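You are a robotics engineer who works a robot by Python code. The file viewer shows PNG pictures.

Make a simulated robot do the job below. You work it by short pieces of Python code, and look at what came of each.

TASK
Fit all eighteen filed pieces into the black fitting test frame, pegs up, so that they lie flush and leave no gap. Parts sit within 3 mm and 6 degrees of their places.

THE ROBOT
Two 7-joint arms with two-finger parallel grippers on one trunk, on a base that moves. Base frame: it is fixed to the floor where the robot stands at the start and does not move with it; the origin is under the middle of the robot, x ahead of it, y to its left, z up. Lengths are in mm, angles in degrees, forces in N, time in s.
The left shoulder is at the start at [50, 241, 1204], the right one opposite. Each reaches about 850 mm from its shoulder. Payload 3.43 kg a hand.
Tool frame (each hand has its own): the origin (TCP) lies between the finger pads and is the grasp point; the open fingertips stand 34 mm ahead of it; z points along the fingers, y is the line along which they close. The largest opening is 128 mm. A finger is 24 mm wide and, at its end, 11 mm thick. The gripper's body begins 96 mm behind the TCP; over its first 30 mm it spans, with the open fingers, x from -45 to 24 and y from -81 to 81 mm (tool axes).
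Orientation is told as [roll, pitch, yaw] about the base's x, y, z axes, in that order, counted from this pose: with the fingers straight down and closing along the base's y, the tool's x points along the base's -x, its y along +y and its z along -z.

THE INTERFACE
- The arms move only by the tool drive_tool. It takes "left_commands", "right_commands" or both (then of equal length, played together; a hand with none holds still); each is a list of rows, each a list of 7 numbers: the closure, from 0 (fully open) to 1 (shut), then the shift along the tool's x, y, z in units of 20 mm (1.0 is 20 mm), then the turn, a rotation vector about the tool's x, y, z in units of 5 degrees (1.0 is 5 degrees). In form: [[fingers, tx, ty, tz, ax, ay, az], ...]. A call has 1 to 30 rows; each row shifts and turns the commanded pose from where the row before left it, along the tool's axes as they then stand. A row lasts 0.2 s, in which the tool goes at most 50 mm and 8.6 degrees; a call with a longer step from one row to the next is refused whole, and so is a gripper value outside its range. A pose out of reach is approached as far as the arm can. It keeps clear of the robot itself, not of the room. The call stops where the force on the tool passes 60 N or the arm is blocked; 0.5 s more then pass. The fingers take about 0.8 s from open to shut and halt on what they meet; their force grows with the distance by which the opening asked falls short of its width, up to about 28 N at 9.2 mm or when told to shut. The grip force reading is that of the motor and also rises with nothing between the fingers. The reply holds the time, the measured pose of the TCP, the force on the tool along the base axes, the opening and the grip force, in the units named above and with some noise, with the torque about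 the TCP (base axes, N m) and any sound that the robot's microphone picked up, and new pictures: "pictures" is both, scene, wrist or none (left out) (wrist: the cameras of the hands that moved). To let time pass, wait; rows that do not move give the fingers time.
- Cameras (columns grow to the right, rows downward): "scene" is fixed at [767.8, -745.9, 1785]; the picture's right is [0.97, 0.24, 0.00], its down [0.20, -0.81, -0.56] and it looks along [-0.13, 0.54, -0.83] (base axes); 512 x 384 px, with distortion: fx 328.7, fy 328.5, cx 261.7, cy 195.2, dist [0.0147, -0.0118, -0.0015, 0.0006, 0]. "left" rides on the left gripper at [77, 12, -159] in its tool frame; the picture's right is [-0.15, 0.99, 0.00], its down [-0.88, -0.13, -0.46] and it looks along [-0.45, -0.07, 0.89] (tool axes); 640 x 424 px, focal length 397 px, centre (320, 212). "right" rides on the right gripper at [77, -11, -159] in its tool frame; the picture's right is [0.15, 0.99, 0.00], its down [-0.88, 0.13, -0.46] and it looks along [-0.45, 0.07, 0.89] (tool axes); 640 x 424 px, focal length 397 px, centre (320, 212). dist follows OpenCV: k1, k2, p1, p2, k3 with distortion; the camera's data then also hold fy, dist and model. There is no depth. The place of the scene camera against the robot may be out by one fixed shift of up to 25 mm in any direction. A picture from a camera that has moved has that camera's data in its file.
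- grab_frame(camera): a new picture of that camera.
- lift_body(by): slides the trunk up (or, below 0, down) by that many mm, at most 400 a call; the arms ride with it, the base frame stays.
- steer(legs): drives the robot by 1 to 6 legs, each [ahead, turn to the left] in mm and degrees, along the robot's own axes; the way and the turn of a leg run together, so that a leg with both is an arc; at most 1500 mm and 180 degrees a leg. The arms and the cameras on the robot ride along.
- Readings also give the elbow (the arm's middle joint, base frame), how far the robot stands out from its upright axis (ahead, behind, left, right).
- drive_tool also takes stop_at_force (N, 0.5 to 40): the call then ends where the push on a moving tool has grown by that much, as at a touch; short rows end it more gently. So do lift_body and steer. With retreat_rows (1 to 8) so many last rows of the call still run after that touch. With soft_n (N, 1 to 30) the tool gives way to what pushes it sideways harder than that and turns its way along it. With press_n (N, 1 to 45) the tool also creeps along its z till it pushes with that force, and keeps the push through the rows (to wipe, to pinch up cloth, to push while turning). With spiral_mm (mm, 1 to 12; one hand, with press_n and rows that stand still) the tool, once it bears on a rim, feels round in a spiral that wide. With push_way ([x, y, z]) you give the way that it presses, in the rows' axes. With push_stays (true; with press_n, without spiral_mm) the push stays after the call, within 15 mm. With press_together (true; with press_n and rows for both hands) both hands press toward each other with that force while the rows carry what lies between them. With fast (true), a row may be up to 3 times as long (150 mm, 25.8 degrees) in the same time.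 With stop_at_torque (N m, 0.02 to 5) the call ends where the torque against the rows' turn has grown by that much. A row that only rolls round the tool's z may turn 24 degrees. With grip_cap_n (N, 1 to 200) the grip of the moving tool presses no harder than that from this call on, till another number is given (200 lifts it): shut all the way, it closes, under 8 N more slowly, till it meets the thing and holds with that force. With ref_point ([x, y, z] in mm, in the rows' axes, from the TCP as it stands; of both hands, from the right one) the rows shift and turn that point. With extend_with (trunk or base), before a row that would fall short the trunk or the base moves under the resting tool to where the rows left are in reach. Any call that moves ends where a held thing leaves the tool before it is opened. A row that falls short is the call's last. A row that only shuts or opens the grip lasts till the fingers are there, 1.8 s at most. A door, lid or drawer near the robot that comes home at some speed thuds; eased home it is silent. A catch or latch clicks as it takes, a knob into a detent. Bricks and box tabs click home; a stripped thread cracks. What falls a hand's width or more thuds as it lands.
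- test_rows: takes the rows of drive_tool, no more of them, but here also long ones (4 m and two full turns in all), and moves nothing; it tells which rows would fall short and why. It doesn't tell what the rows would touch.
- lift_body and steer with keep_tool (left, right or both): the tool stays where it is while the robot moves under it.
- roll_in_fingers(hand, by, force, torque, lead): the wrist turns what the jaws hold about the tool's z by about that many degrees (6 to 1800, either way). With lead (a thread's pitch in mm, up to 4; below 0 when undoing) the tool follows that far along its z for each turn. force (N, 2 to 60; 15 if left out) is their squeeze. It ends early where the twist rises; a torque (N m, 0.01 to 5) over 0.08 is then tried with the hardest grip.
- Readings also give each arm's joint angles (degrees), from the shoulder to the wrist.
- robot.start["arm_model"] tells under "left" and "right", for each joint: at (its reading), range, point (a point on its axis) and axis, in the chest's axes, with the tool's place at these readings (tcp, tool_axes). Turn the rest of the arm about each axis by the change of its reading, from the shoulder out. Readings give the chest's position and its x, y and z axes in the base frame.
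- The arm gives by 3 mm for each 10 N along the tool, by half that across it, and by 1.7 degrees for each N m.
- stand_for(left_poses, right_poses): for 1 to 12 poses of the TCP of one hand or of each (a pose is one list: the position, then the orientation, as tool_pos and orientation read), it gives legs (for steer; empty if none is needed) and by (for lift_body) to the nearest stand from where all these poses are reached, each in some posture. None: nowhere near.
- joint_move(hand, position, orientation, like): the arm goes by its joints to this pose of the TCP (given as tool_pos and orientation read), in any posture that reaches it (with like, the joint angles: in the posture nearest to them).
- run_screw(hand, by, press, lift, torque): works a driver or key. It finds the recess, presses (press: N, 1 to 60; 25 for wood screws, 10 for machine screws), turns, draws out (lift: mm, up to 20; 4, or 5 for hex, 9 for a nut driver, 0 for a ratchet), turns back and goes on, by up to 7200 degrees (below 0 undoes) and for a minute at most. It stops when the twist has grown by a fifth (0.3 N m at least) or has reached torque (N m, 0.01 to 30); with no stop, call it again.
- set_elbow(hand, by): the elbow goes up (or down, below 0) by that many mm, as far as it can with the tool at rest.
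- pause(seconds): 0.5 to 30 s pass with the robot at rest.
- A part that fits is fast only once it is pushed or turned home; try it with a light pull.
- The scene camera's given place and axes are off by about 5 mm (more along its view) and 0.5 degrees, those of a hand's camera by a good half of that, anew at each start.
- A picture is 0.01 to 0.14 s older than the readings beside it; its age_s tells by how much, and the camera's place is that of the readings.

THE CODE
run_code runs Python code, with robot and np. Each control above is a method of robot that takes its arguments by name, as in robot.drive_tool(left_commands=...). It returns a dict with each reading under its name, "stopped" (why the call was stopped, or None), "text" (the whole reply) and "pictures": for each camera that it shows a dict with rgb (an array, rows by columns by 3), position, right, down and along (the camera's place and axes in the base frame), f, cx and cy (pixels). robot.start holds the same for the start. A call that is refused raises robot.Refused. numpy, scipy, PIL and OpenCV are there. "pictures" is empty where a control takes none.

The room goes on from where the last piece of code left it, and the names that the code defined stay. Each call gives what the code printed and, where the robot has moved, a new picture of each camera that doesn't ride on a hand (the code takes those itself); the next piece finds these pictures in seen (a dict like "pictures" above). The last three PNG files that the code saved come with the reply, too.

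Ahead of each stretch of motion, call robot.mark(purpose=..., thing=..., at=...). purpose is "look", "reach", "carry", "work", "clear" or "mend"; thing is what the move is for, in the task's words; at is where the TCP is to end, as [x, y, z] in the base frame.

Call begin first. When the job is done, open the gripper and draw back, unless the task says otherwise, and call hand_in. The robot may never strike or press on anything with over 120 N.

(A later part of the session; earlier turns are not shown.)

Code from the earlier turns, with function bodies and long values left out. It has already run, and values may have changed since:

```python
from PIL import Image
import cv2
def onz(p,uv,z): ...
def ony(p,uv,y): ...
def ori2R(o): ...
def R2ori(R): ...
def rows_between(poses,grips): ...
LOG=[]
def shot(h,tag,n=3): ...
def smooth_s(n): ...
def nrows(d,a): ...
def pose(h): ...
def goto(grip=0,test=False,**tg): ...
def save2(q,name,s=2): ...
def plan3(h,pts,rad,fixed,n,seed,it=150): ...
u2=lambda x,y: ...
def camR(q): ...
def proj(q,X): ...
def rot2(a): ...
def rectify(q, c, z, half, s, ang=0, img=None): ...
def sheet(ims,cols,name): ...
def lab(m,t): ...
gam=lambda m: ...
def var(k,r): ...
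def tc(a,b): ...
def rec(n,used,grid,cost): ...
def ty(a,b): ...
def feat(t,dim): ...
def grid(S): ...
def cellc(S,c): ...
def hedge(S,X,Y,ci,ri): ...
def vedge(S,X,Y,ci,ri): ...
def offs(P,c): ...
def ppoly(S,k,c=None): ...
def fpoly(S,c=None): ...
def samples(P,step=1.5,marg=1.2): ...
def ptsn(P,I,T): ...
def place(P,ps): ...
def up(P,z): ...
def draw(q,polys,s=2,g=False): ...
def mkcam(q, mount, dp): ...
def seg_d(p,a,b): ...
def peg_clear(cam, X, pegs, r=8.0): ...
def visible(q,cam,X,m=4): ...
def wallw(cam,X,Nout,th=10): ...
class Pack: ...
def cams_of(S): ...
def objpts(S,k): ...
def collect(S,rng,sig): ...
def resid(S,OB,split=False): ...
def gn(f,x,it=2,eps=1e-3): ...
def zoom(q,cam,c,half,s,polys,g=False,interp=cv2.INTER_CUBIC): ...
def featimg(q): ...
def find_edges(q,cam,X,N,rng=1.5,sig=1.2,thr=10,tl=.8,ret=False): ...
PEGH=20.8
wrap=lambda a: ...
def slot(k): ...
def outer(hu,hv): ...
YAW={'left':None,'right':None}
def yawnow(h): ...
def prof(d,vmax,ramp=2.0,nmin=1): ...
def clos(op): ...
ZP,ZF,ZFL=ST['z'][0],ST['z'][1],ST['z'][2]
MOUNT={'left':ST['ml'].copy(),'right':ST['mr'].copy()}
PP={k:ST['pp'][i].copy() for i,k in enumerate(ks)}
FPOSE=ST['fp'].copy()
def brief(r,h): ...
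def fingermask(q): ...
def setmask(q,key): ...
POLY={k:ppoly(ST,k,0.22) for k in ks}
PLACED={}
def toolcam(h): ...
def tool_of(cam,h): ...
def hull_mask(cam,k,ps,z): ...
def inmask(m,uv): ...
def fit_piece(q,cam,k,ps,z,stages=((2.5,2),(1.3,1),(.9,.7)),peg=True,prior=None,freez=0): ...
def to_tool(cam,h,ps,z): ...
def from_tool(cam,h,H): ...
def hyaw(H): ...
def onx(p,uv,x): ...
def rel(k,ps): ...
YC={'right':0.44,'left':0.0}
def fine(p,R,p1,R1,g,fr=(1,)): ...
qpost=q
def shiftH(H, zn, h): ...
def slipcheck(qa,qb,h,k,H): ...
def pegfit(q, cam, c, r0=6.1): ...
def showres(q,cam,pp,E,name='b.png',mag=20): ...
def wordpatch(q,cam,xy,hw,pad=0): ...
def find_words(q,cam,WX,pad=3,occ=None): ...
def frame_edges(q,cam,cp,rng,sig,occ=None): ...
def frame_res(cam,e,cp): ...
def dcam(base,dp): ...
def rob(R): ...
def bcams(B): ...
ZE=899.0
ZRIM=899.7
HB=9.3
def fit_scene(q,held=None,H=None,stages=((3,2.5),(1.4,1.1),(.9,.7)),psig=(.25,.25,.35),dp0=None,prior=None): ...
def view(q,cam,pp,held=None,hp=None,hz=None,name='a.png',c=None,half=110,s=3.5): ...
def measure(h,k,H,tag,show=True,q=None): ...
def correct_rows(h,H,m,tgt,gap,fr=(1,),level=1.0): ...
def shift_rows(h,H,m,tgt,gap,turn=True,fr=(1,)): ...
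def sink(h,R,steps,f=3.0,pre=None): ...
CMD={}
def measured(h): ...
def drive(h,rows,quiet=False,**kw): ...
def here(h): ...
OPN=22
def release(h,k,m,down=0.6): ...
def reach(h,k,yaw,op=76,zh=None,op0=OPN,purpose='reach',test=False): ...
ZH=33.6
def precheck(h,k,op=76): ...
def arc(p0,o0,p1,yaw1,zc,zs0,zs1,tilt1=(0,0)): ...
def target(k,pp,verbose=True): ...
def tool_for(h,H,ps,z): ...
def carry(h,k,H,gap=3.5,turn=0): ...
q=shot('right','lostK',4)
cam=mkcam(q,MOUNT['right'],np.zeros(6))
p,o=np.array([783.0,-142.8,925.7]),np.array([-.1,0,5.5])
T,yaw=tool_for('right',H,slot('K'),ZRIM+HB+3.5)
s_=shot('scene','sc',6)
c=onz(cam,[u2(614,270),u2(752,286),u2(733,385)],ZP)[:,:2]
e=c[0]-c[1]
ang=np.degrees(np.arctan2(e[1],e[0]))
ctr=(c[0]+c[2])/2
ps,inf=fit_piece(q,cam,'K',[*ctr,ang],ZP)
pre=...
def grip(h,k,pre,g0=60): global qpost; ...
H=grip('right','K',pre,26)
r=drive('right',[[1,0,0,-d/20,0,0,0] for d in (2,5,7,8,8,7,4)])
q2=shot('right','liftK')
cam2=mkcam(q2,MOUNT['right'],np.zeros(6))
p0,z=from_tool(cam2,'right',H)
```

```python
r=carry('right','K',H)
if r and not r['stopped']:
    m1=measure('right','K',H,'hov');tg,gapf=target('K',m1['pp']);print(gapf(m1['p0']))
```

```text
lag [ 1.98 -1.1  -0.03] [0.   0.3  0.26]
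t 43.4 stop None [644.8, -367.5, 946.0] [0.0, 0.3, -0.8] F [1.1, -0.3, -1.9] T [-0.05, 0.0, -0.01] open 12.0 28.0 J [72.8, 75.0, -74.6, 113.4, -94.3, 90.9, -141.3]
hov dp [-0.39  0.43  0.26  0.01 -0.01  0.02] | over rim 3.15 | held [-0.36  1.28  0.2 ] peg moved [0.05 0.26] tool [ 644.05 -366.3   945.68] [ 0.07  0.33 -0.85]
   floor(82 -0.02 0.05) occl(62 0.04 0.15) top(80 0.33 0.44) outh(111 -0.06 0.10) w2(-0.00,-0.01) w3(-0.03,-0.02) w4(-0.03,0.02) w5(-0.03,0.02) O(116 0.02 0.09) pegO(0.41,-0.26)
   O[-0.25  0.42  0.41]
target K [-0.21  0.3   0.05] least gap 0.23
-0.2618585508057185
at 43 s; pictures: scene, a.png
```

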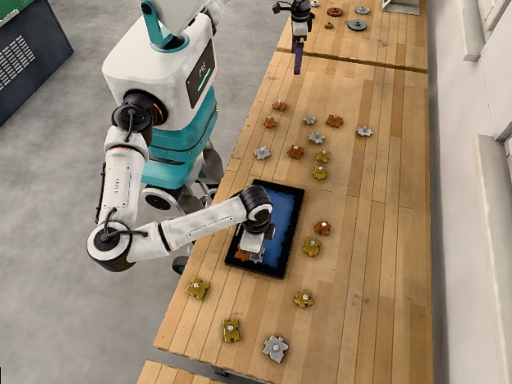

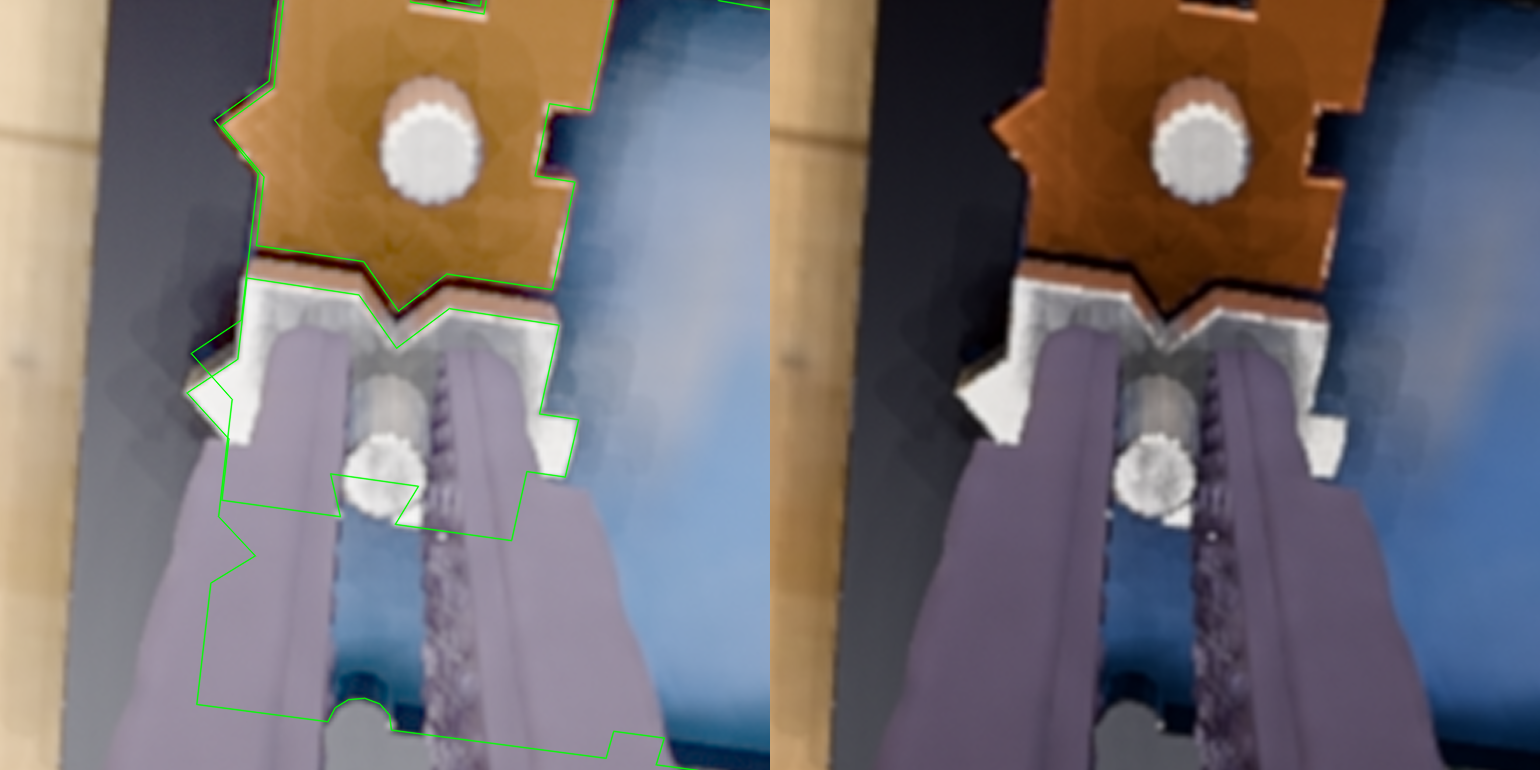

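```python
XB=-0.2
H=(H[0]+[XB,0,0],H[1])
def remeasure(h,H,m):
    m['p0'],m['z']=from_tool(m['cam'],h,H);return m
m1=remeasure('right',H,m1)
rows,R1=shift_rows('right',H,m1,tg,1.3);print(np.array(rows)*[1,20,20,20,5,5,5])
r=drive('right',rows)
m2=measure('right','K',H,'cor');tg,gapf=target('K',m2['pp']);print(gapf(m2['p0']))
```

```text
[[ 1.    1.07 -0.1   1.85 -0.   -0.    0.15]]
   lag [ 0.95 -0.9   0.53] [0.   0.24 0.36]
t 43.8 stop None [643.1, -367.6, 944.7] [0.0, 0.3, -0.8] F [-0.3, 0.2, -0.9] T [0.0, 0.0, 0.01] open 12.0 28.0 J [72.6, 75.2, -74.7, 113.6, -94.5, 90.6, -141.3]
cor dp [ 0.37  0.21 -0.34  0.   -0.01 -0.05] | over rim 1.72 | held [-0.1   0.65  0.19] peg moved [0.19 0.25] tool [ 643.21 -366.55  944.25] [ 0.08  0.32 -0.86]
   floor(84 0.01 0.06) occl(63 0.04 0.15) top(75 0.07 0.47) outh(85 -0.02 0.10) w2(0.02,0.01) w3(-0.01,-0.01) w4(-0.00,0.01) w5(0.00,0.00) O(103 -0.00 0.07) pegO(0.38,-0.12)
   O[-0.23  0.45  0.39]
target K [-0.21  0.31  0.06] least gap 0.23
0.028950863129275972
at 44 s; pictures: scene, a.png
```

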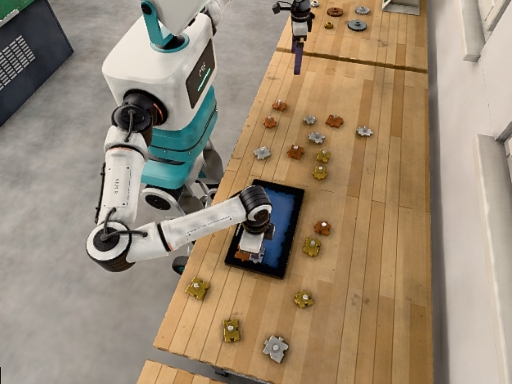

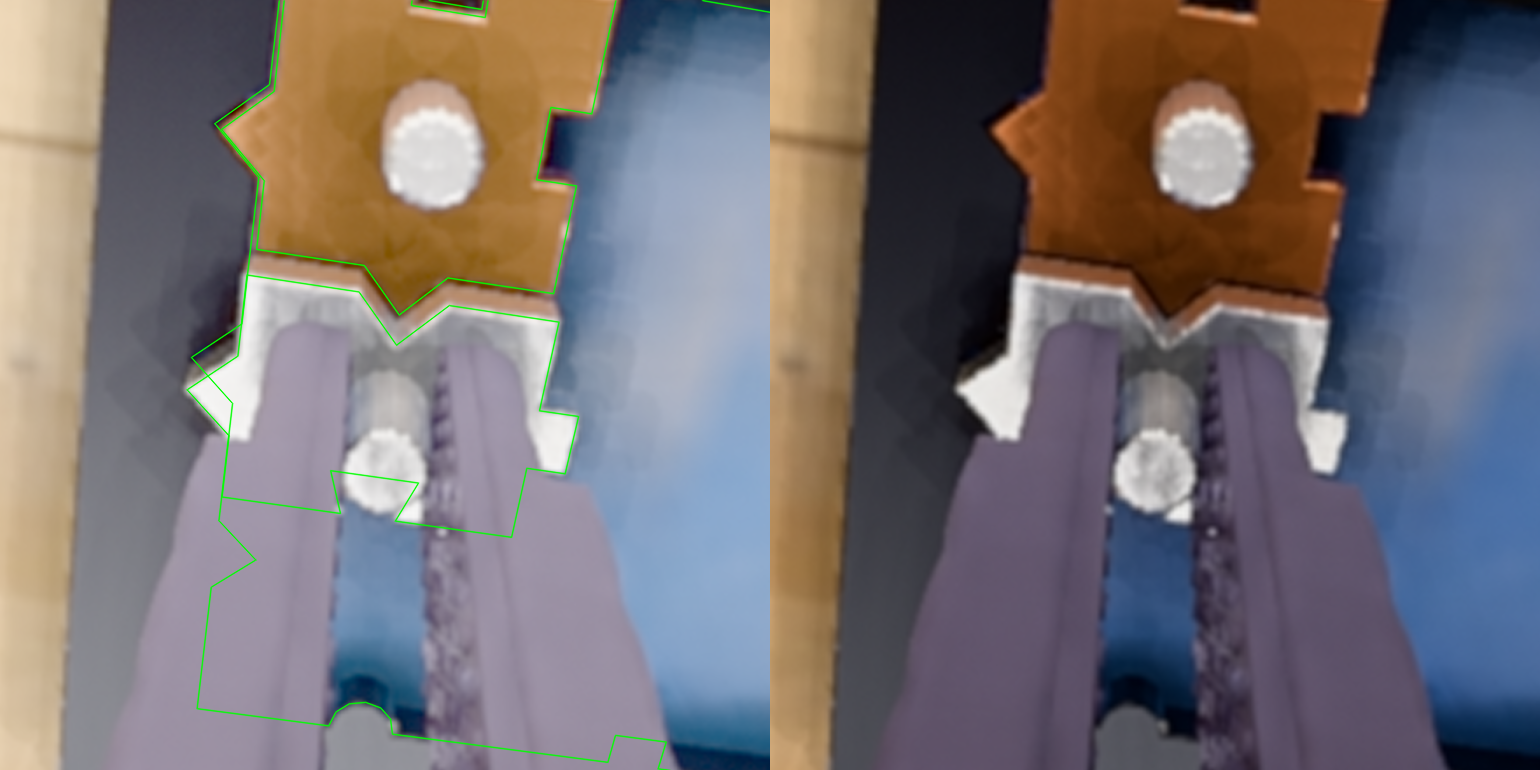

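```python
def insert(h,k,H,m,tg,f=3.0):
    g=m['z']-HB-ZRIM;g1=min(g,max(.7,g-1.0))
    pre_,R1=shift_rows(h,H,m,tg,g1);d=R1.T@[0,0,-1.]
    steps=[.9,1.0,1.6,2,2,1.5,1.0,1.0,.9,.9]
    back=np.r_[slot(k)[:2]-tg[:2],0];back=R1.T@back*.8          # once in, ease toward the slot's middle
    rows=pre_+[[1,*((d*s+(back/2 if i in(4,5) else 0))/20),0,0,0] for i,s in enumerate(steps)]
    return drive(h,rows,stop_at_force=f)
r=insert('right','K',H,m2,tg)
m4=measure('right','K',H,'seat')
```

```text
t 46.1 stop stopped in row 9 (right hand): the force on the tool changed by as much as was asked; the commanded pose now lies on the row's line, as far along as the tool got [644.0, -366.9, 934.7] [0.0, 0.2, -1.3] F [-0.2, 0.9, 0.8] T [0.03, -0.05, 0.02] open 12.0 28.2 J [71.3, 75.4, -75.2, 113.7, -95.5, 88.9, -140.8]
["stopped in row 9 (right hand): the force on the tool changed by as much as was asked; the commanded pose now lies on the row's line, as far along as the tool got"]
seat dp [-0.34  0.3   0.06  0.02 -0.01  0.01] | over rim -8.71 | held [-0.1  -0.35 -0.26] peg moved [0.08 0.23] tool [ 642.13 -366.52  933.82] [ 0.08  0.18 -1.31]
   floor(81 -0.01 0.06) occl(58 -0.02 0.08) top(80 -0.08 0.38) outh(40 -0.00 0.06) w2(0.01,0.00) w3(0.01,-0.00) w4(0.02,-0.01) w5(0.03,-0.02) O(97 0.03 0.10) pegO(0.30,-0.22)
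   O[-0.33  0.04  0.02]
at 46 s; pictures: scene, a.png
```

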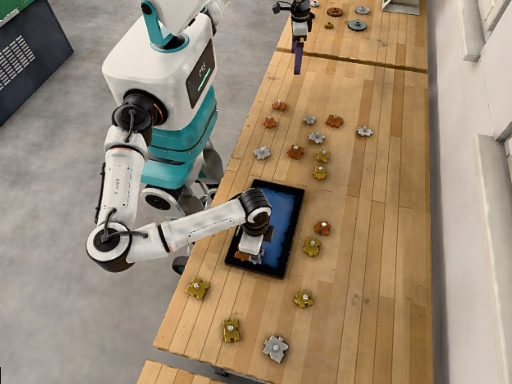

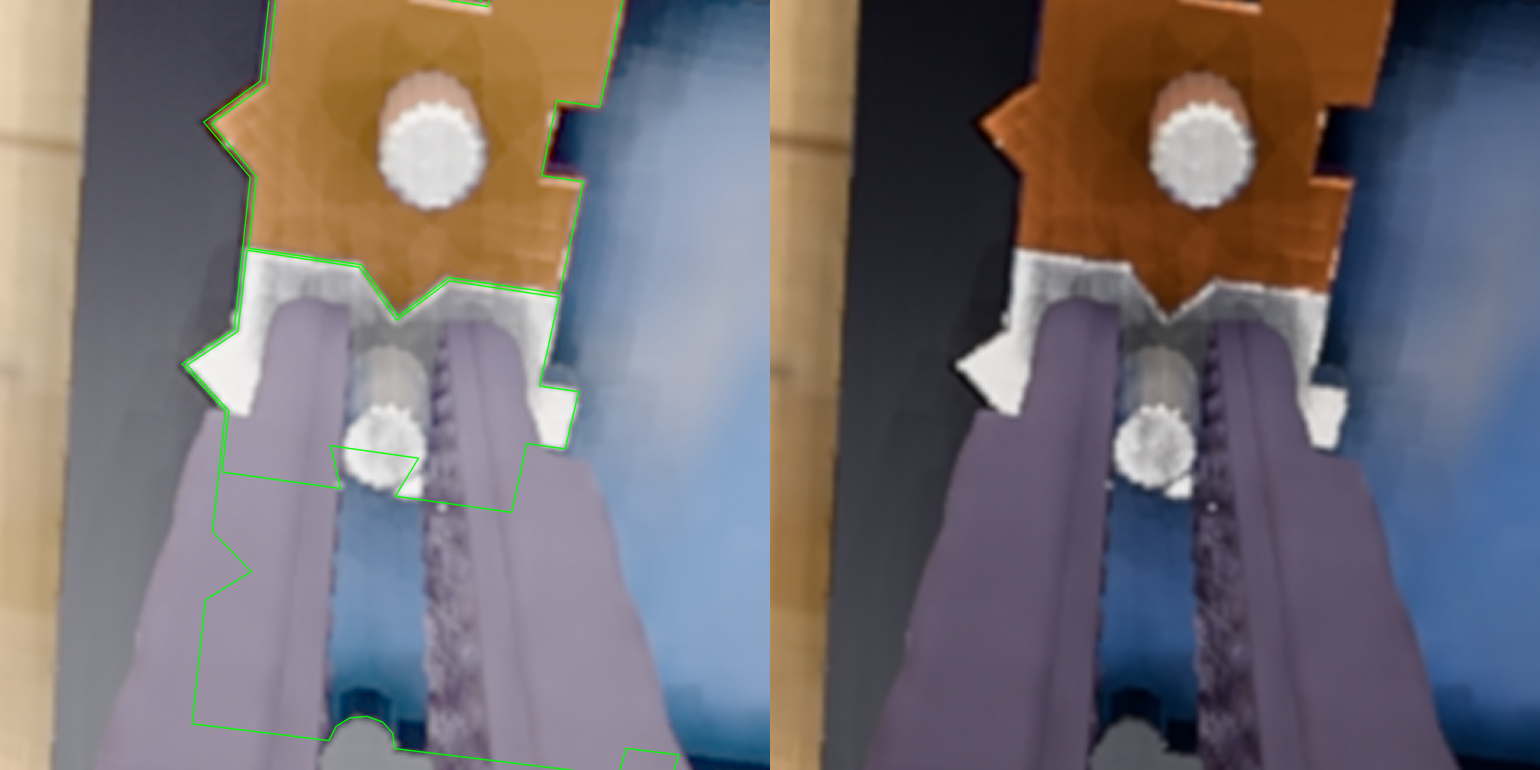

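```python
ZE=899.8;ZRIM=899.8;HB=10.0;H=(H[0]-[XB,0,0],H[1]);XB=0
m4=measure('right','K',H,'seat',show=False,q=m4['q'])
qr,camr=release('right','K',m4,down=0)
print({k:rel(k,v) for k,v in PLACED.items()})
r=reach('right','R',-18,op=76)
if r: pre=precheck('right','R');Image.fromarray(draw({**pre['q'],**pre['cam']},[up(place(POLY['R'],pre['ps']),ZP)])).save('a.png')
```

```text
seat dp [-0.32  0.31  0.08  0.02 -0.    0.01] | over rim -9.49 | held [-0.1  -0.54 -0.26] peg moved [0.07 0.23] tool [ 642.14 -366.52  933.84] [ 0.07  0.19 -1.3 ]
   floor(80 0.00 0.05) occl(58 -0.02 0.10) top(80 -0.07 0.37) outh(40 0.01 0.06) w2(0.01,0.01) w3(0.01,0.01) w4(0.02,-0.00) w5(0.04,-0.01) O(97 0.00 0.10) pegO(0.21,-0.22)
   O[-0.28 -0.03  0.  ]
t 47.0 stop None [643.9, -367.0, 934.6] [0.0, 0.1, -1.3] F [-0.2, 0.4, -0.5] T [0.0, 0.0, 0.01] open 22.2 0.0 J [71.3, 75.4, -75.2, 113.7, -95.5, 88.9, -140.8]
   floor(69 0.01 0.07) occl(59 0.00 0.10) top(69 -0.11 0.30) outh(37 0.01 0.08) w2(0.01,-0.00) w3(-0.00,-0.01) w4(0.01,0.00) w5(0.02,0.01) O(103 -0.02 0.09) K(12 -0.06 0.09) pegO(0.16,-0.16)
released K [-0.1  -0.54 -0.26] -> [-0.13 -0.52 -0.22]
{'O': array([-0.26, -0.13, -0.2 ]), 'K': array([-0.13, -0.52, -0.22])}
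15 right hand would fall short: row 10, 11 (row 10: joint 7 at its end (1 is at the shoulder); short by 9.0 mm and 1.0 degrees; another posture of the arm reaches the last pose; with extend_with the robot looks for a place from which the rows are in reach)
at 47 s; pictures: scene, b.png
```

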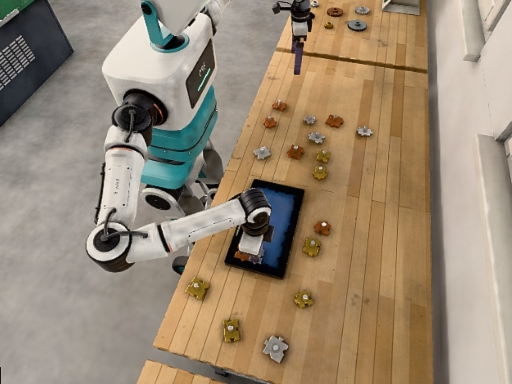

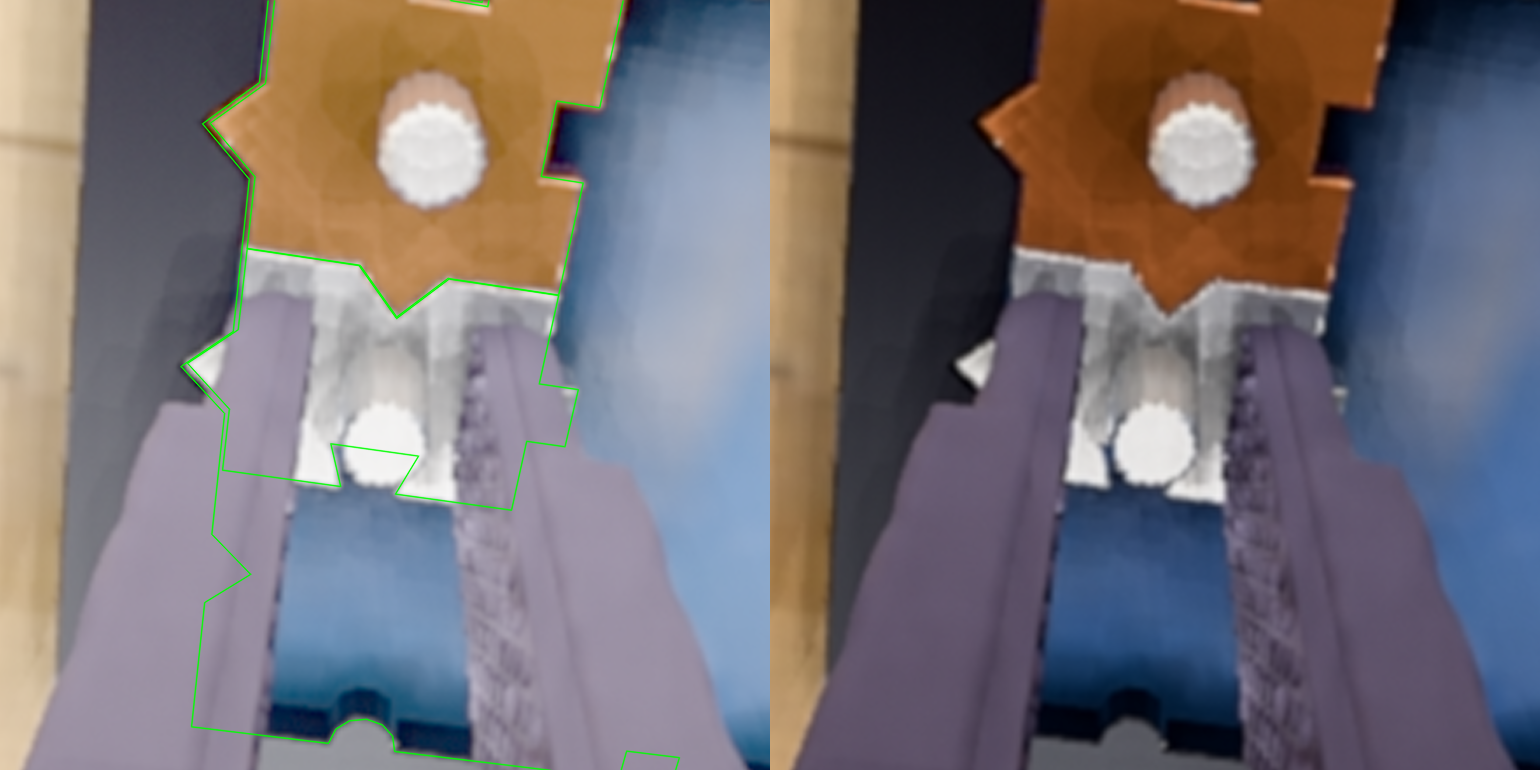

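```python
r=reach('right','R',-35,op=76)
if r:
    pre=precheck('right','R')
    if np.abs(pre['H'][0]-[0,0,ZH+2]).max()<4 and pre['inf']['mad']<.25: H=grip('right','R',pre,60)
```

```text
lag [-1.04 -0.64 -2.36] [ 0.11 -0.2   0.1 ]
t 50.3 stop None [749.2, -595.4, 926.1] [0.2, -0.1, -34.9] F [-0.9, 0.0, 0.0] T [0.01, 0.03, -0.02] open 76.4 0.2 J [74.5, 61.1, -69.7, 48.4, -99.8, 89.8, -159.1]
pre [ 749.63 -595.81 -107.81] vs survey [-0.6  -1.04  0.12] peg [ 0.01 -0.06  5.33] 142 mad 0.13 in hand [-0.63 -0.69 34.88] -107.18 [  0.2   -0.1  -34.99]
   lag [-0.58 -0.47 -1.3 ] [ 0.16 -0.29  0.08]
t 51.8 stop None [749.4, -596.6, 925.4] [0.2, -0.1, -34.9] F [0.2, 0.8, 0.3] T [-0.01, 0.02, 0.02] open 11.7 28.3 J [74.3, 61.2, -69.7, 48.3, -99.8, 89.6, -159.2]
post [ 750.46 -595.92 -107.81] peg [0.17 0.3  5.86] 93 mad 0.06 in hand [-0.68  0.21 33.8 ] -107.10 -> [-0.66  0.21 33.74] tilt [ 0.26 -0.1 ]
at 52 s; pictures: scene, c.png
```

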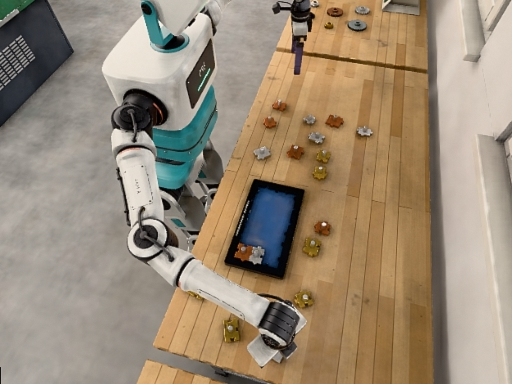

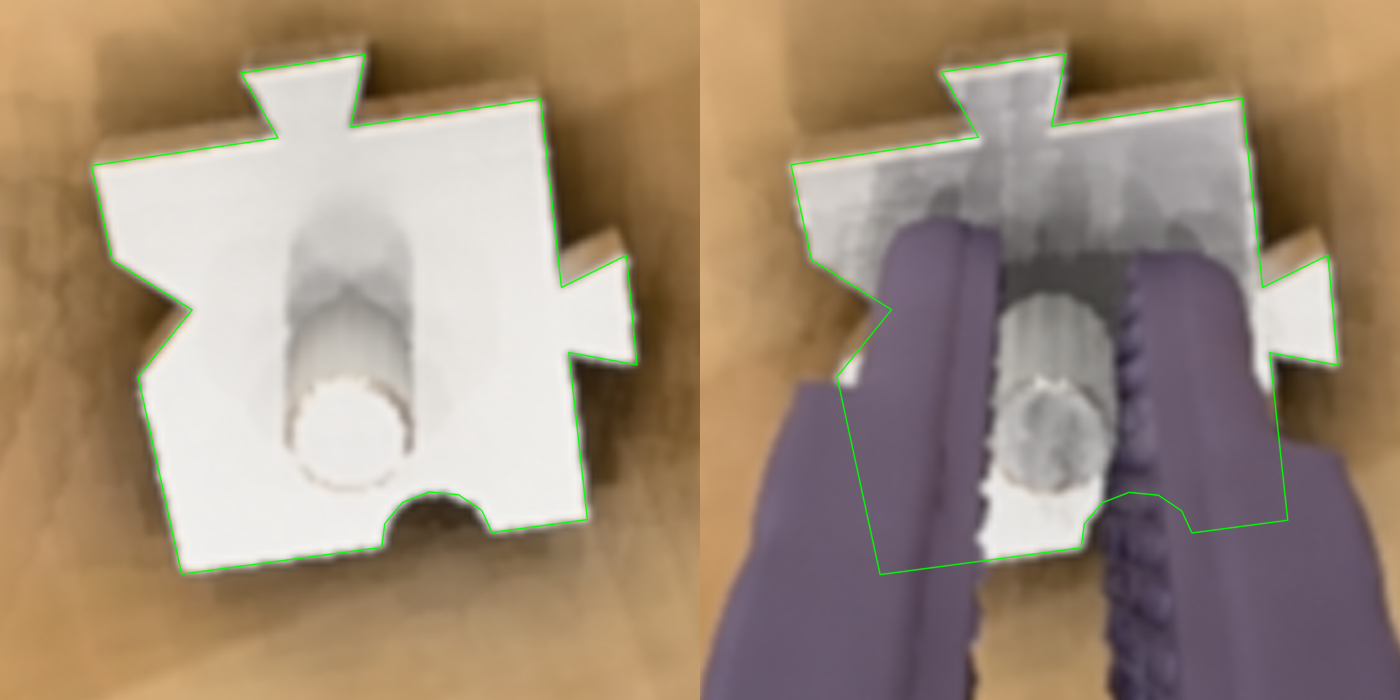

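```python
def lift(h,k,H):
    robot.mark(purpose='carry',thing='filed piece',at=[*[float(v) for v in slot(k)[:2]],float(ZE+ZH)])
    p,R=CMD[h];d=R.T@[0,0,1.];tot=972-p[2];w=np.array([2,5,8,9,9,8,5.]);w*=tot/w.sum()
    return drive(h,[[1,*(d*s/20),0,0,0] for s in w])
def carry(h,k,H,gap=3.0,turn=0):
    p,o=here(h);T,yaw=tool_for(h,H,target(k,PLACED,False)[0],ZRIM+HB+gap)
    yaw=o[2]+turn+wrap(yaw-o[2]-turn)
    ps,a=arc(p,o,T,yaw,972,958,968);rows=rows_between(ps,[1]*(len(ps)-1))
    tx=robot.test_rows(**{h+'_commands':rows})['text']
    if 'short' in tx or len(rows)>30: print(len(rows),tx);return None
    robot.mark(purpose='carry',thing='filed piece',at=[float(T[0]),float(T[1]),float(ZE+H[0][2])])
    r=drive(h,rows);YAW[h]=yaw;return r
r=lift('right','R',H)
if not r['stopped'] and r['right_opening']>10:
    r=carry('right','R',H)
    if r and not r['stopped']:
        m1=measure('right','R',H,'hov');tg,gapf=target('R',m1['pp']);print(gapf(m1['p0']))
```

```text
lag [-0.86 -0.78 -0.  ] [ 0.27 -0.21  0.06]
t 53.6 stop None [749.0, -597.0, 972.0] [0.3, 0.0, -34.9] F [0.1, -0.5, -1.2] T [-0.02, 0.0, -0.01] open 11.7 27.5 J [79.8, 61.7, -69.2, 49.0, -101.4, 95.5, -159.1]
   lag [-0.92  0.91 -0.64] [-0.22 -0.03  0.34]
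t 56.0 stop None [682.7, -366.3, 945.9] [-0.2, -0.1, -18.1] F [0.8, 0.2, -0.3] T [0.0, 0.02, -0.02] open 11.7 28.0 J [71.2, 68.6, -71.3, 105.1, -96.4, 92.9, -126.5]
hov dp [ 0.12 -0.02  0.27  0.03 -0.03 -0.06] | over rim 2.62 | held [-1.76 -1.89  0.25] peg moved [ 0.06 -0.32] tool [ 681.99 -365.42  946.16] [ -0.15  -0.05 -18.19]
   floor(65 0.02 0.04) occl(5 0.11 0.11) top(63 0.01 0.43) outh(71 -0.02 0.08) O(38 -0.04 0.08) K(50 0.02 0.07)
   O[-0.26 -0.14 -0.26] K[-0.18 -0.42 -0.31]
target R [-0.1  -0.19 -0.04] least gap 0.39
-1.1903533118358551
at 56 s; pictures: scene, a.png
```

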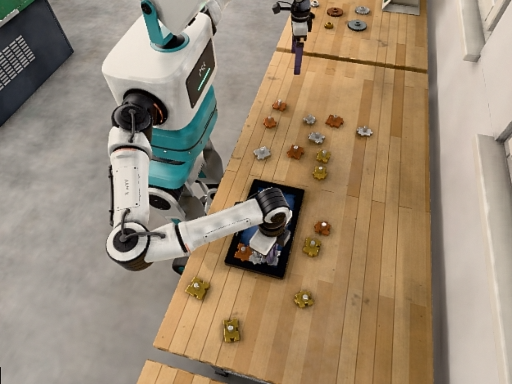

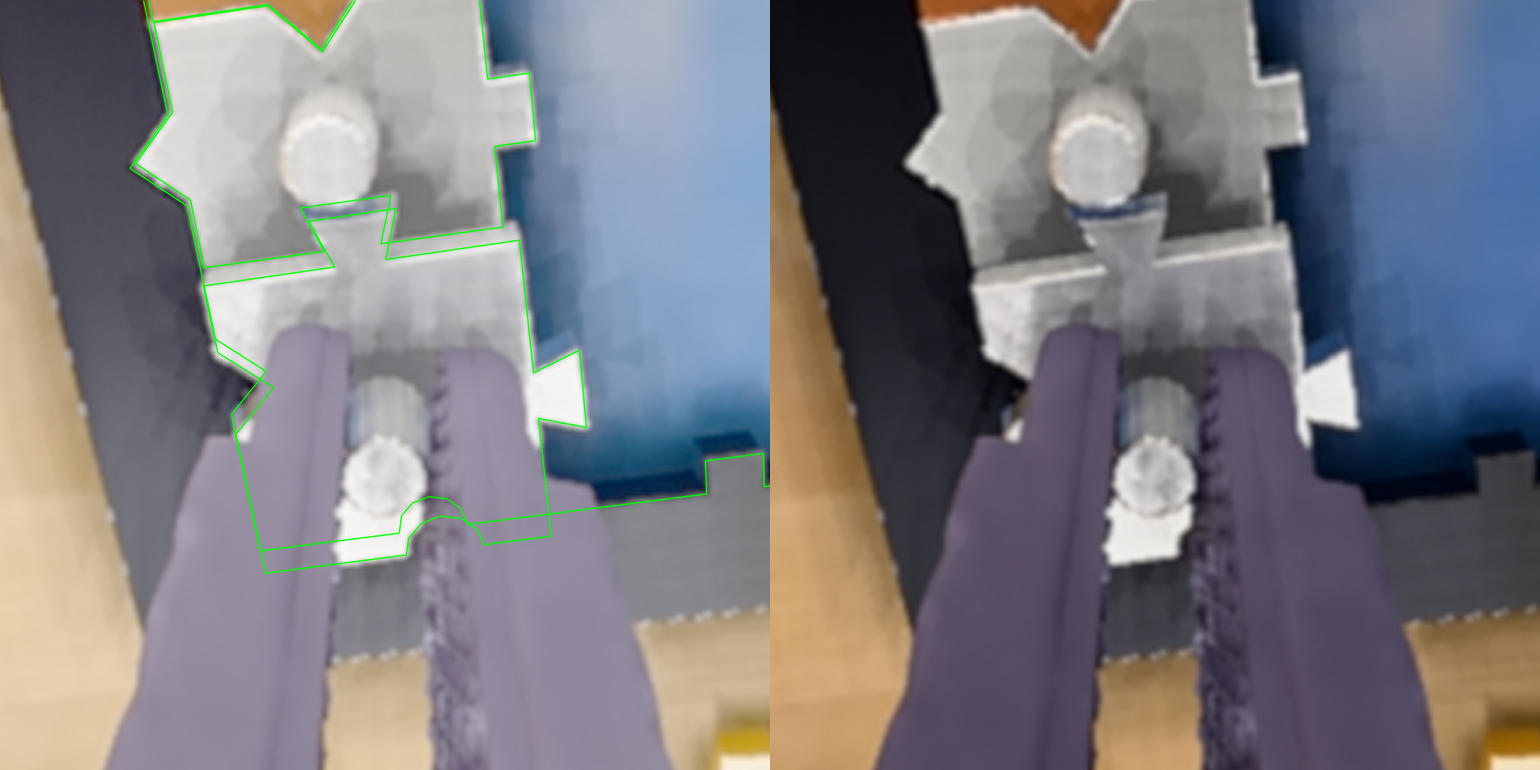

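```python
def tcam(h):
    t,Rc=toolcam(h);return dict(position=t,right=Rc[:,0],down=Rc[:,1],along=Rc[:,2],f=396.6,cx=319.5,cy=211.5)
def heldcheck(h,k,H,m,name='b.png'):
    p1,inf=fit_piece(m['q'],m['cam'],k,m['p0'],m['z'],stages=((1.2,.9),(.9,.7)));H2=to_tool(m['cam'],h,p1,m['z'])
    print('   refit in hand',H2[0]-H[0],'%.2f'%wrap(hyaw(H2)-hyaw(H)),inf['n'],'%.2f'%inf['mad'])
    P=up(POLY[k],0)@H[1].T+H[0]
    sheet([zoom(q_,tcam(h),H[0],60,6,[P]) for q_ in (qpost,m['q'])],2,name);return H2
H2=heldcheck('right','R',H,m1)
```

```text
refit in hand [-0.06  0.01  0.  ] -0.07 94 0.10
at 56 s; pictures: b.png
```

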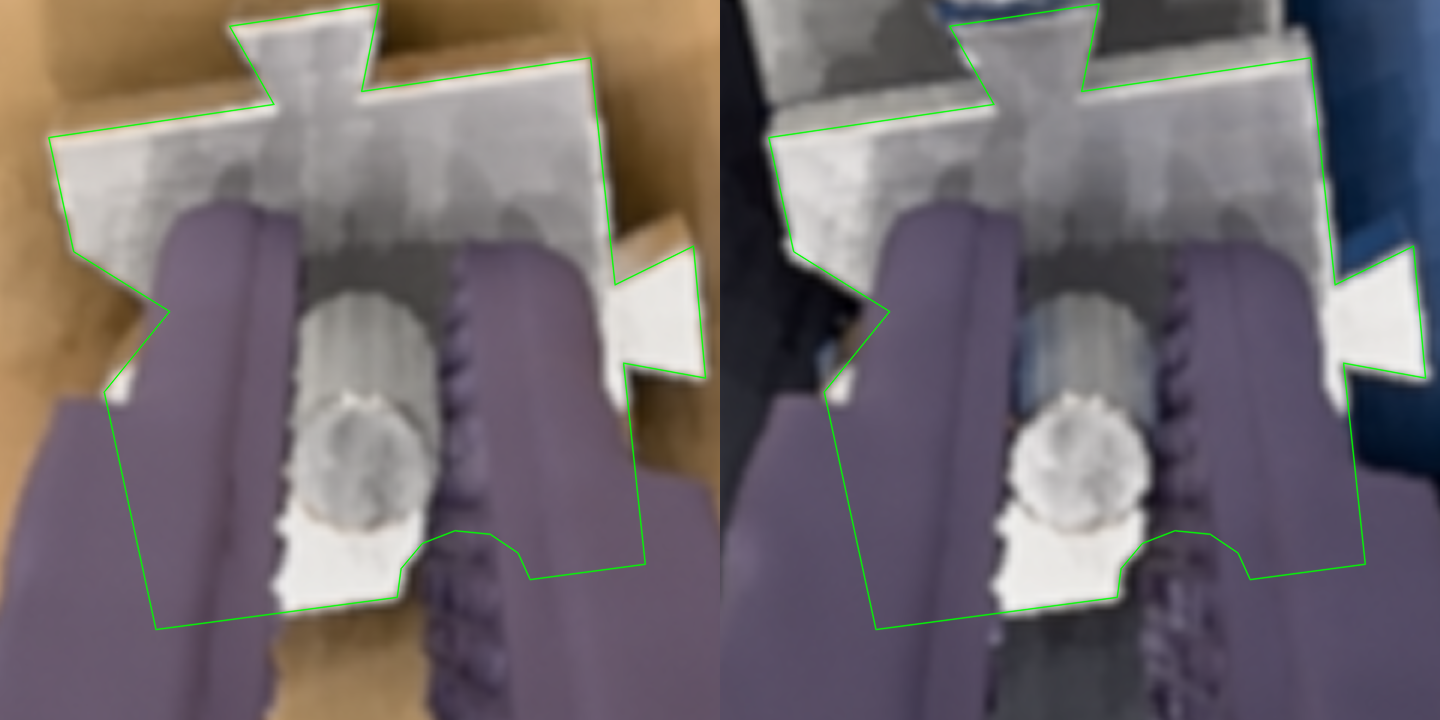

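```python
def resid_to(m,tg): return np.r_[(tg[:2]-m['p0'][:2])@rot2(FPOSE[2]),wrap(tg[2]-m['p0'][2])]
def align(h,k,H,m,tol=.4,nmax=3):
    for i in range(nmax+1):
        tg,gapf=target(k,m['pp'],i==0);e=resid_to(m,tg);g=m['z']-HB-ZRIM
        print('   off by',e,'least gap now %.2f'%gapf(m['p0']))
        if (np.linalg.norm(e[:2])<tol and abs(e[2])<.5 and g<2.6) or i==nmax: return m,tg
        rows,_=shift_rows(h,H,m,tg,min(g,1.6) if g>1.0 else 1.2)
        drive(h,rows,quiet=True);m=measure(h,k,H,'cor',show=False)
m2,tg=align('right','R',H,m1)
if np.linalg.norm(resid_to(m2,tg)[:2])<.6:
    r=insert('right','R',H,m2,tg);m4=measure('right','R',H,'seat')
```

```text
target R [-0.1  -0.19 -0.04] least gap 0.39
   off by [ 1.66  1.7  -0.29] least gap now -1.19
t 56.4 stop None [684.1, -369.0, 946.5] [-0.2, 0.0, -18.7] F [0.5, 0.0, -2.1] T [0.01, 0.02, 0.0] open 11.7 27.9 J [71.1, 68.6, -71.3, 104.5, -96.4, 92.8, -126.5]
cor dp [-0.38  1.24 -0.21  0.02  0.01  0.13] | over rim 2.19 | held [ 0.1  -0.76 -0.15] peg moved [ 0.07 -0.31] tool [ 683.11 -367.3   945.73] [ -0.18   0.   -18.58]
   floor(67 0.01 0.02) occl(5 0.13 0.14) top(64 0.22 0.36) outh(71 0.01 0.09) O(36 0.02 0.07) K(52 0.04 0.06)
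   O[-0.31 -0.19 -0.26] K[-0.22 -0.49 -0.36]
   off by [-0.21  0.54  0.09] least gap now -0.17
t 56.9 stop None [686.3, -367.9, 945.5] [-0.3, -0.1, -18.7] F [-0.4, 0.4, -2.6] T [0.0, 0.02, 0.0] open 11.7 28.0 J [71.1, 68.4, -71.3, 104.3, -96.6, 92.8, -126.6]
cor dp [-1.58 -0.23  0.21  0.01  0.01  0.  ] | over rim 1.48 | held [ 0.65  0.51 -0.31] peg moved [ 0.12 -0.36] tool [ 684.33 -367.85  945.02] [ -0.19  -0.06 -18.74]
   floor(68 0.02 0.03) occl(5 0.23 0.31) top(62 0.30 0.34) outh(71 -0.03 0.09) O(34 -0.04 0.07) K(56 -0.02 0.07)
   O[-0.24 -0.14 -0.24] K[-0.22 -0.52 -0.33]
   off by [-0.76 -0.73  0.25] least gap now -0.45
t 57.4 stop None [683.4, -368.0, 945.3] [-0.2, -0.1, -18.2] F [-1.2, -0.2, -1.6] T [-0.01, 0.0, -0.03] open 11.7 27.9 J [71.1, 68.5, -71.3, 104.7, -96.5, 92.8, -126.8]
cor dp [ 0.38  0.24 -0.87  0.01  0.03 -0.13] | over rim 1.35 | held [-0.03  0.27  0.11] peg moved [ 0.14 -0.36] tool [ 684.1  -367.23  944.89] [ -0.09  -0.05 -18.32]
   floor(66 0.01 0.04) occl(5 -0.05 0.05) top(63 0.24 0.35) outh(70 0.03 0.08) O(34 0.05 0.07) K(53 0.04 0.05)
   O[-0.26 -0.19 -0.22] K[-0.19 -0.52 -0.28]
   off by [-0.08 -0.49 -0.15] least gap now 0.07
t 60.2 stop stopped in row 11 (right hand): the force on the tool changed by as much as was asked; the commanded pose now lies on the row's line, as far along as the tool got [684.6, -367.8, 933.5] [-0.2, 0.0, -18.2] F [-0.1, 0.0, -1.8] T [0.04, 0.0, -0.01] open 11.7 28.0 J [69.9, 68.4, -71.8, 104.5, -97.3, 91.4, -126.9]
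["stopped in row 11 (right hand): the force on the tool changed by as much as was asked; the commanded pose now lies on the row's line, as far along as the tool got"]
seat dp [-0.27  0.39  0.62  0.01 -0.03  0.02] | over rim -9.77 | held [-0.06 -0.43  0.25] peg moved [ 0.15 -0.38] tool [ 683.45 -367.18  933.77] [ -0.14   0.03 -18.19]
   floor(64 0.02 0.03) occl(5 0.40 0.41) top(60 0.10 0.32) outh(69 -0.05 0.09) O(36 -0.06 0.08) K(48 -0.03 0.05)
   O[-0.23 -0.1  -0.3 ] K[-0.16 -0.45 -0.29]
at 60 s; pictures: scene, a.png
```

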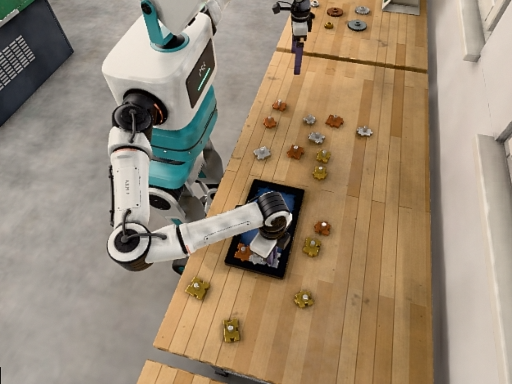

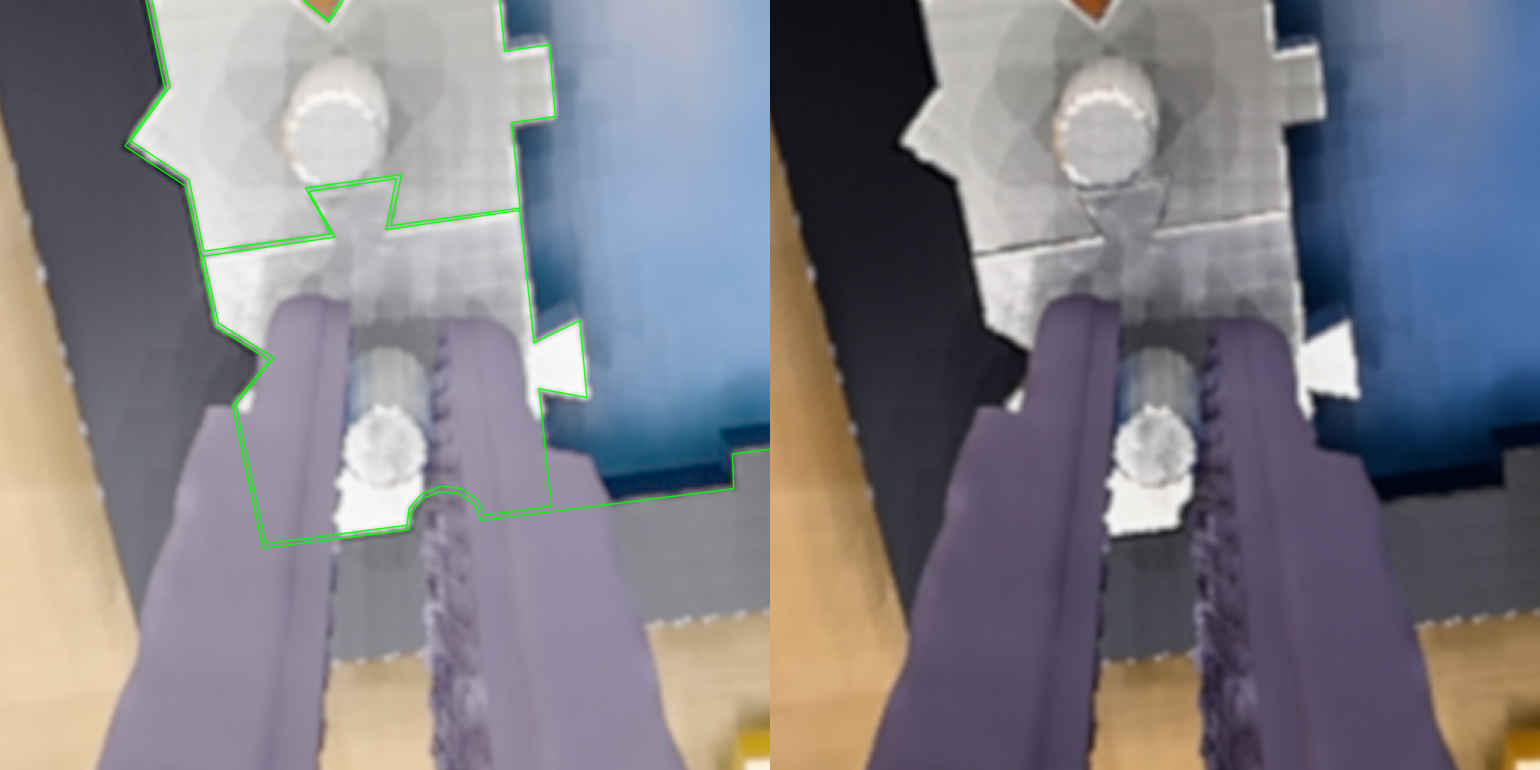

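```python
def carry(h,k,H,gap=3.2,turn=0):
    p,o=here(h);T,yaw=tool_for(h,H,target(k,PLACED,False)[0],ZRIM+HB+gap)
    yaw=o[2]+turn+wrap(yaw-o[2]-turn)
    ps,a=arc(p,o,T+[0,0,2.0],yaw,972,958,969.5);ps+=[(T+[0,0,dz],ps[-1][1]) for dz in (.6,0)];rows=rows_between(ps,[1]*(len(ps)-1))
    if len(rows)>30: print('rows',len(rows));return None
    tx=robot.test_rows(**{h+'_commands':rows})['text']
    if 'short' in tx: print(len(rows),tx);return None
    robot.mark(purpose='carry',thing='filed piece',at=[float(T[0]),float(T[1]),float(ZE+H[0][2])])
    r=drive(h,rows);YAW[h]=yaw;return r
def corr_rows(h,H,m,tg,g1,gain=1.,tail=(.6,.4)):
    g=m['z']-HB-ZRIM;t2=m['p0']+gain*np.r_[tg[:2]-m['p0'][:2],wrap(tg[2]-m['p0'][2])];dz=g-g1
    tl=[max(dz,0)*s*.6 for s in tail]
    rows,R1=shift_rows(h,H,m,t2,g1+sum(tl));d=R1.T@[0,0,-1.]
    return rows+[[1,*(d*s/20),0,0,0] for s in tl],R1
def align(h,k,H,m,tol=.55,nmax=2):
    for i in range(nmax+1):
        tg,gapf=target(k,m['pp'],i==0);e=resid_to(m,tg);g=m['z']-HB-ZRIM
        print('   off by',e,'least gap now %.2f'%gapf(m['p0']))
        if (np.linalg.norm(e[:2])<tol and abs(e[2])<.6 and g<4.2) or i==nmax: return m,tg
        rows,_=corr_rows(h,H,m,tg,1.7 if i==0 else max(1.1,min(g-.3,1.7)),gain=1 if i==0 else .8)
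        drive(h,rows,quiet=True);m=measure(h,k,H,'cor',show=False)
def insert(h,k,H,m,tg,f=3.0,gain=.7):
    g=m['z']-HB-ZRIM;t2=m['p0']+gain*np.r_[tg[:2]-m['p0'][:2],wrap(tg[2]-m['p0'][2])];g1=g-min(.5,max(g-1,0)) if g<2.5 else g-1.2
    pre_,R1=shift_rows(h,H,m,t2,g1);d=R1.T@[0,0,-1.]
    steps=[max(.6,g1-.7),.9,1.0,1.6,2,2,1.4,1.0,1.0,.9,.9]
    back=R1.T@np.r_[slot(k)[:2]-tg[:2],0]*.7
    rows=pre_+[[1,*((d*s+(back/2 if i in(5,6) else 0))/20),0,0,0] for i,s in enumerate(steps)]
    return drive(h,rows,stop_at_force=f)
def pick(h,k,yaw,op=76,op0=OPN):
    r=reach(h,k,yaw,op=op,op0=op0,zh=ZH+3.5)
    if not r or r['stopped']: return None
    pre=precheck(h,k,op);globals()['pre']=pre
    if np.abs(pre['H'][0]-[0,0,ZH+2]).max()<4.5 and pre['inf']['mad']<.25 and abs(wrap(pre['ps'][2]-PP[k][2]))<1.2: return grip(h,k,pre,60)
    print('pre-check needs a look')
def bring(h,k,H,turn=0):
    r=lift(h,k,H)
    if r['stopped'] or r[h+'_opening']<10: return None
    r=carry(h,k,H,turn=turn)
    if not r or r['stopped']: return None
    m=measure(h,k,H,'hov');heldcheck(h,k,H,m);return m
qr,camr=release('right','R',m4,down=.4)
H=pick('right','G',40)
```

```text
t 61.0 stop None [684.8, -367.6, 933.4] [-0.1, -0.1, -18.5] F [-0.3, 0.4, -0.1] T [-0.02, 0.01, -0.02] open 22.3 0.1 J [69.8, 68.4, -71.7, 104.5, -97.4, 91.2, -126.7]
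   floor(60 0.01 0.03) occl(5 0.09 0.27) top(55 0.34 0.45) outh(60 -0.02 0.08) O(36 -0.06 0.06) K(53 -0.01 0.05) R(26 0.01 0.14) pegK(0.31,-0.28)
released R [-0.06 -0.43  0.25] -> [-0.19 -0.43  0.13]
   lag [-0.69  0.36  1.24] [ 0.01  0.14 -0.  ]
t 64.9 stop None [559.8, 25.5, 930.2] [0.1, 0.1, 40.0] F [0.4, -0.3, -0.5] T [0.0, -0.02, 0.02] open 76.8 0.1 J [79.7, 9.4, -89.4, 111.9, -99.9, 92.8, -117.7]
pre [560.28  23.42  40.2 ] vs survey [-0.21 -1.71  0.02] peg [ 0.34 -0.27  5.72] 146 mad 0.09 in hand [ 0.16 -2.77 37.48] 179.84 [ 0.06  0.1  40.04]
   lag [-0.45  0.86  1.07] [-0.02  0.05 -0.  ]
t 66.2 stop None [561.8, 23.5, 926.4] [0.0, 0.0, 40.0] F [0.1, 0.1, 0.6] T [-0.03, -0.02, -0.02] open 12.2 28.2 J [79.9, 10.0, -89.2, 112.2, -99.6, 92.9, -118.0]
post [561.35  24.19  40.05] peg [ 0.37 -0.25  5.85] 80 mad 0.15 in hand [-0.77  0.2  34.93] 179.93 -> [-0.6   0.17 34.53] tilt [ 0.   -0.02]
at 66 s; pictures: scene, b.png, c.png
```

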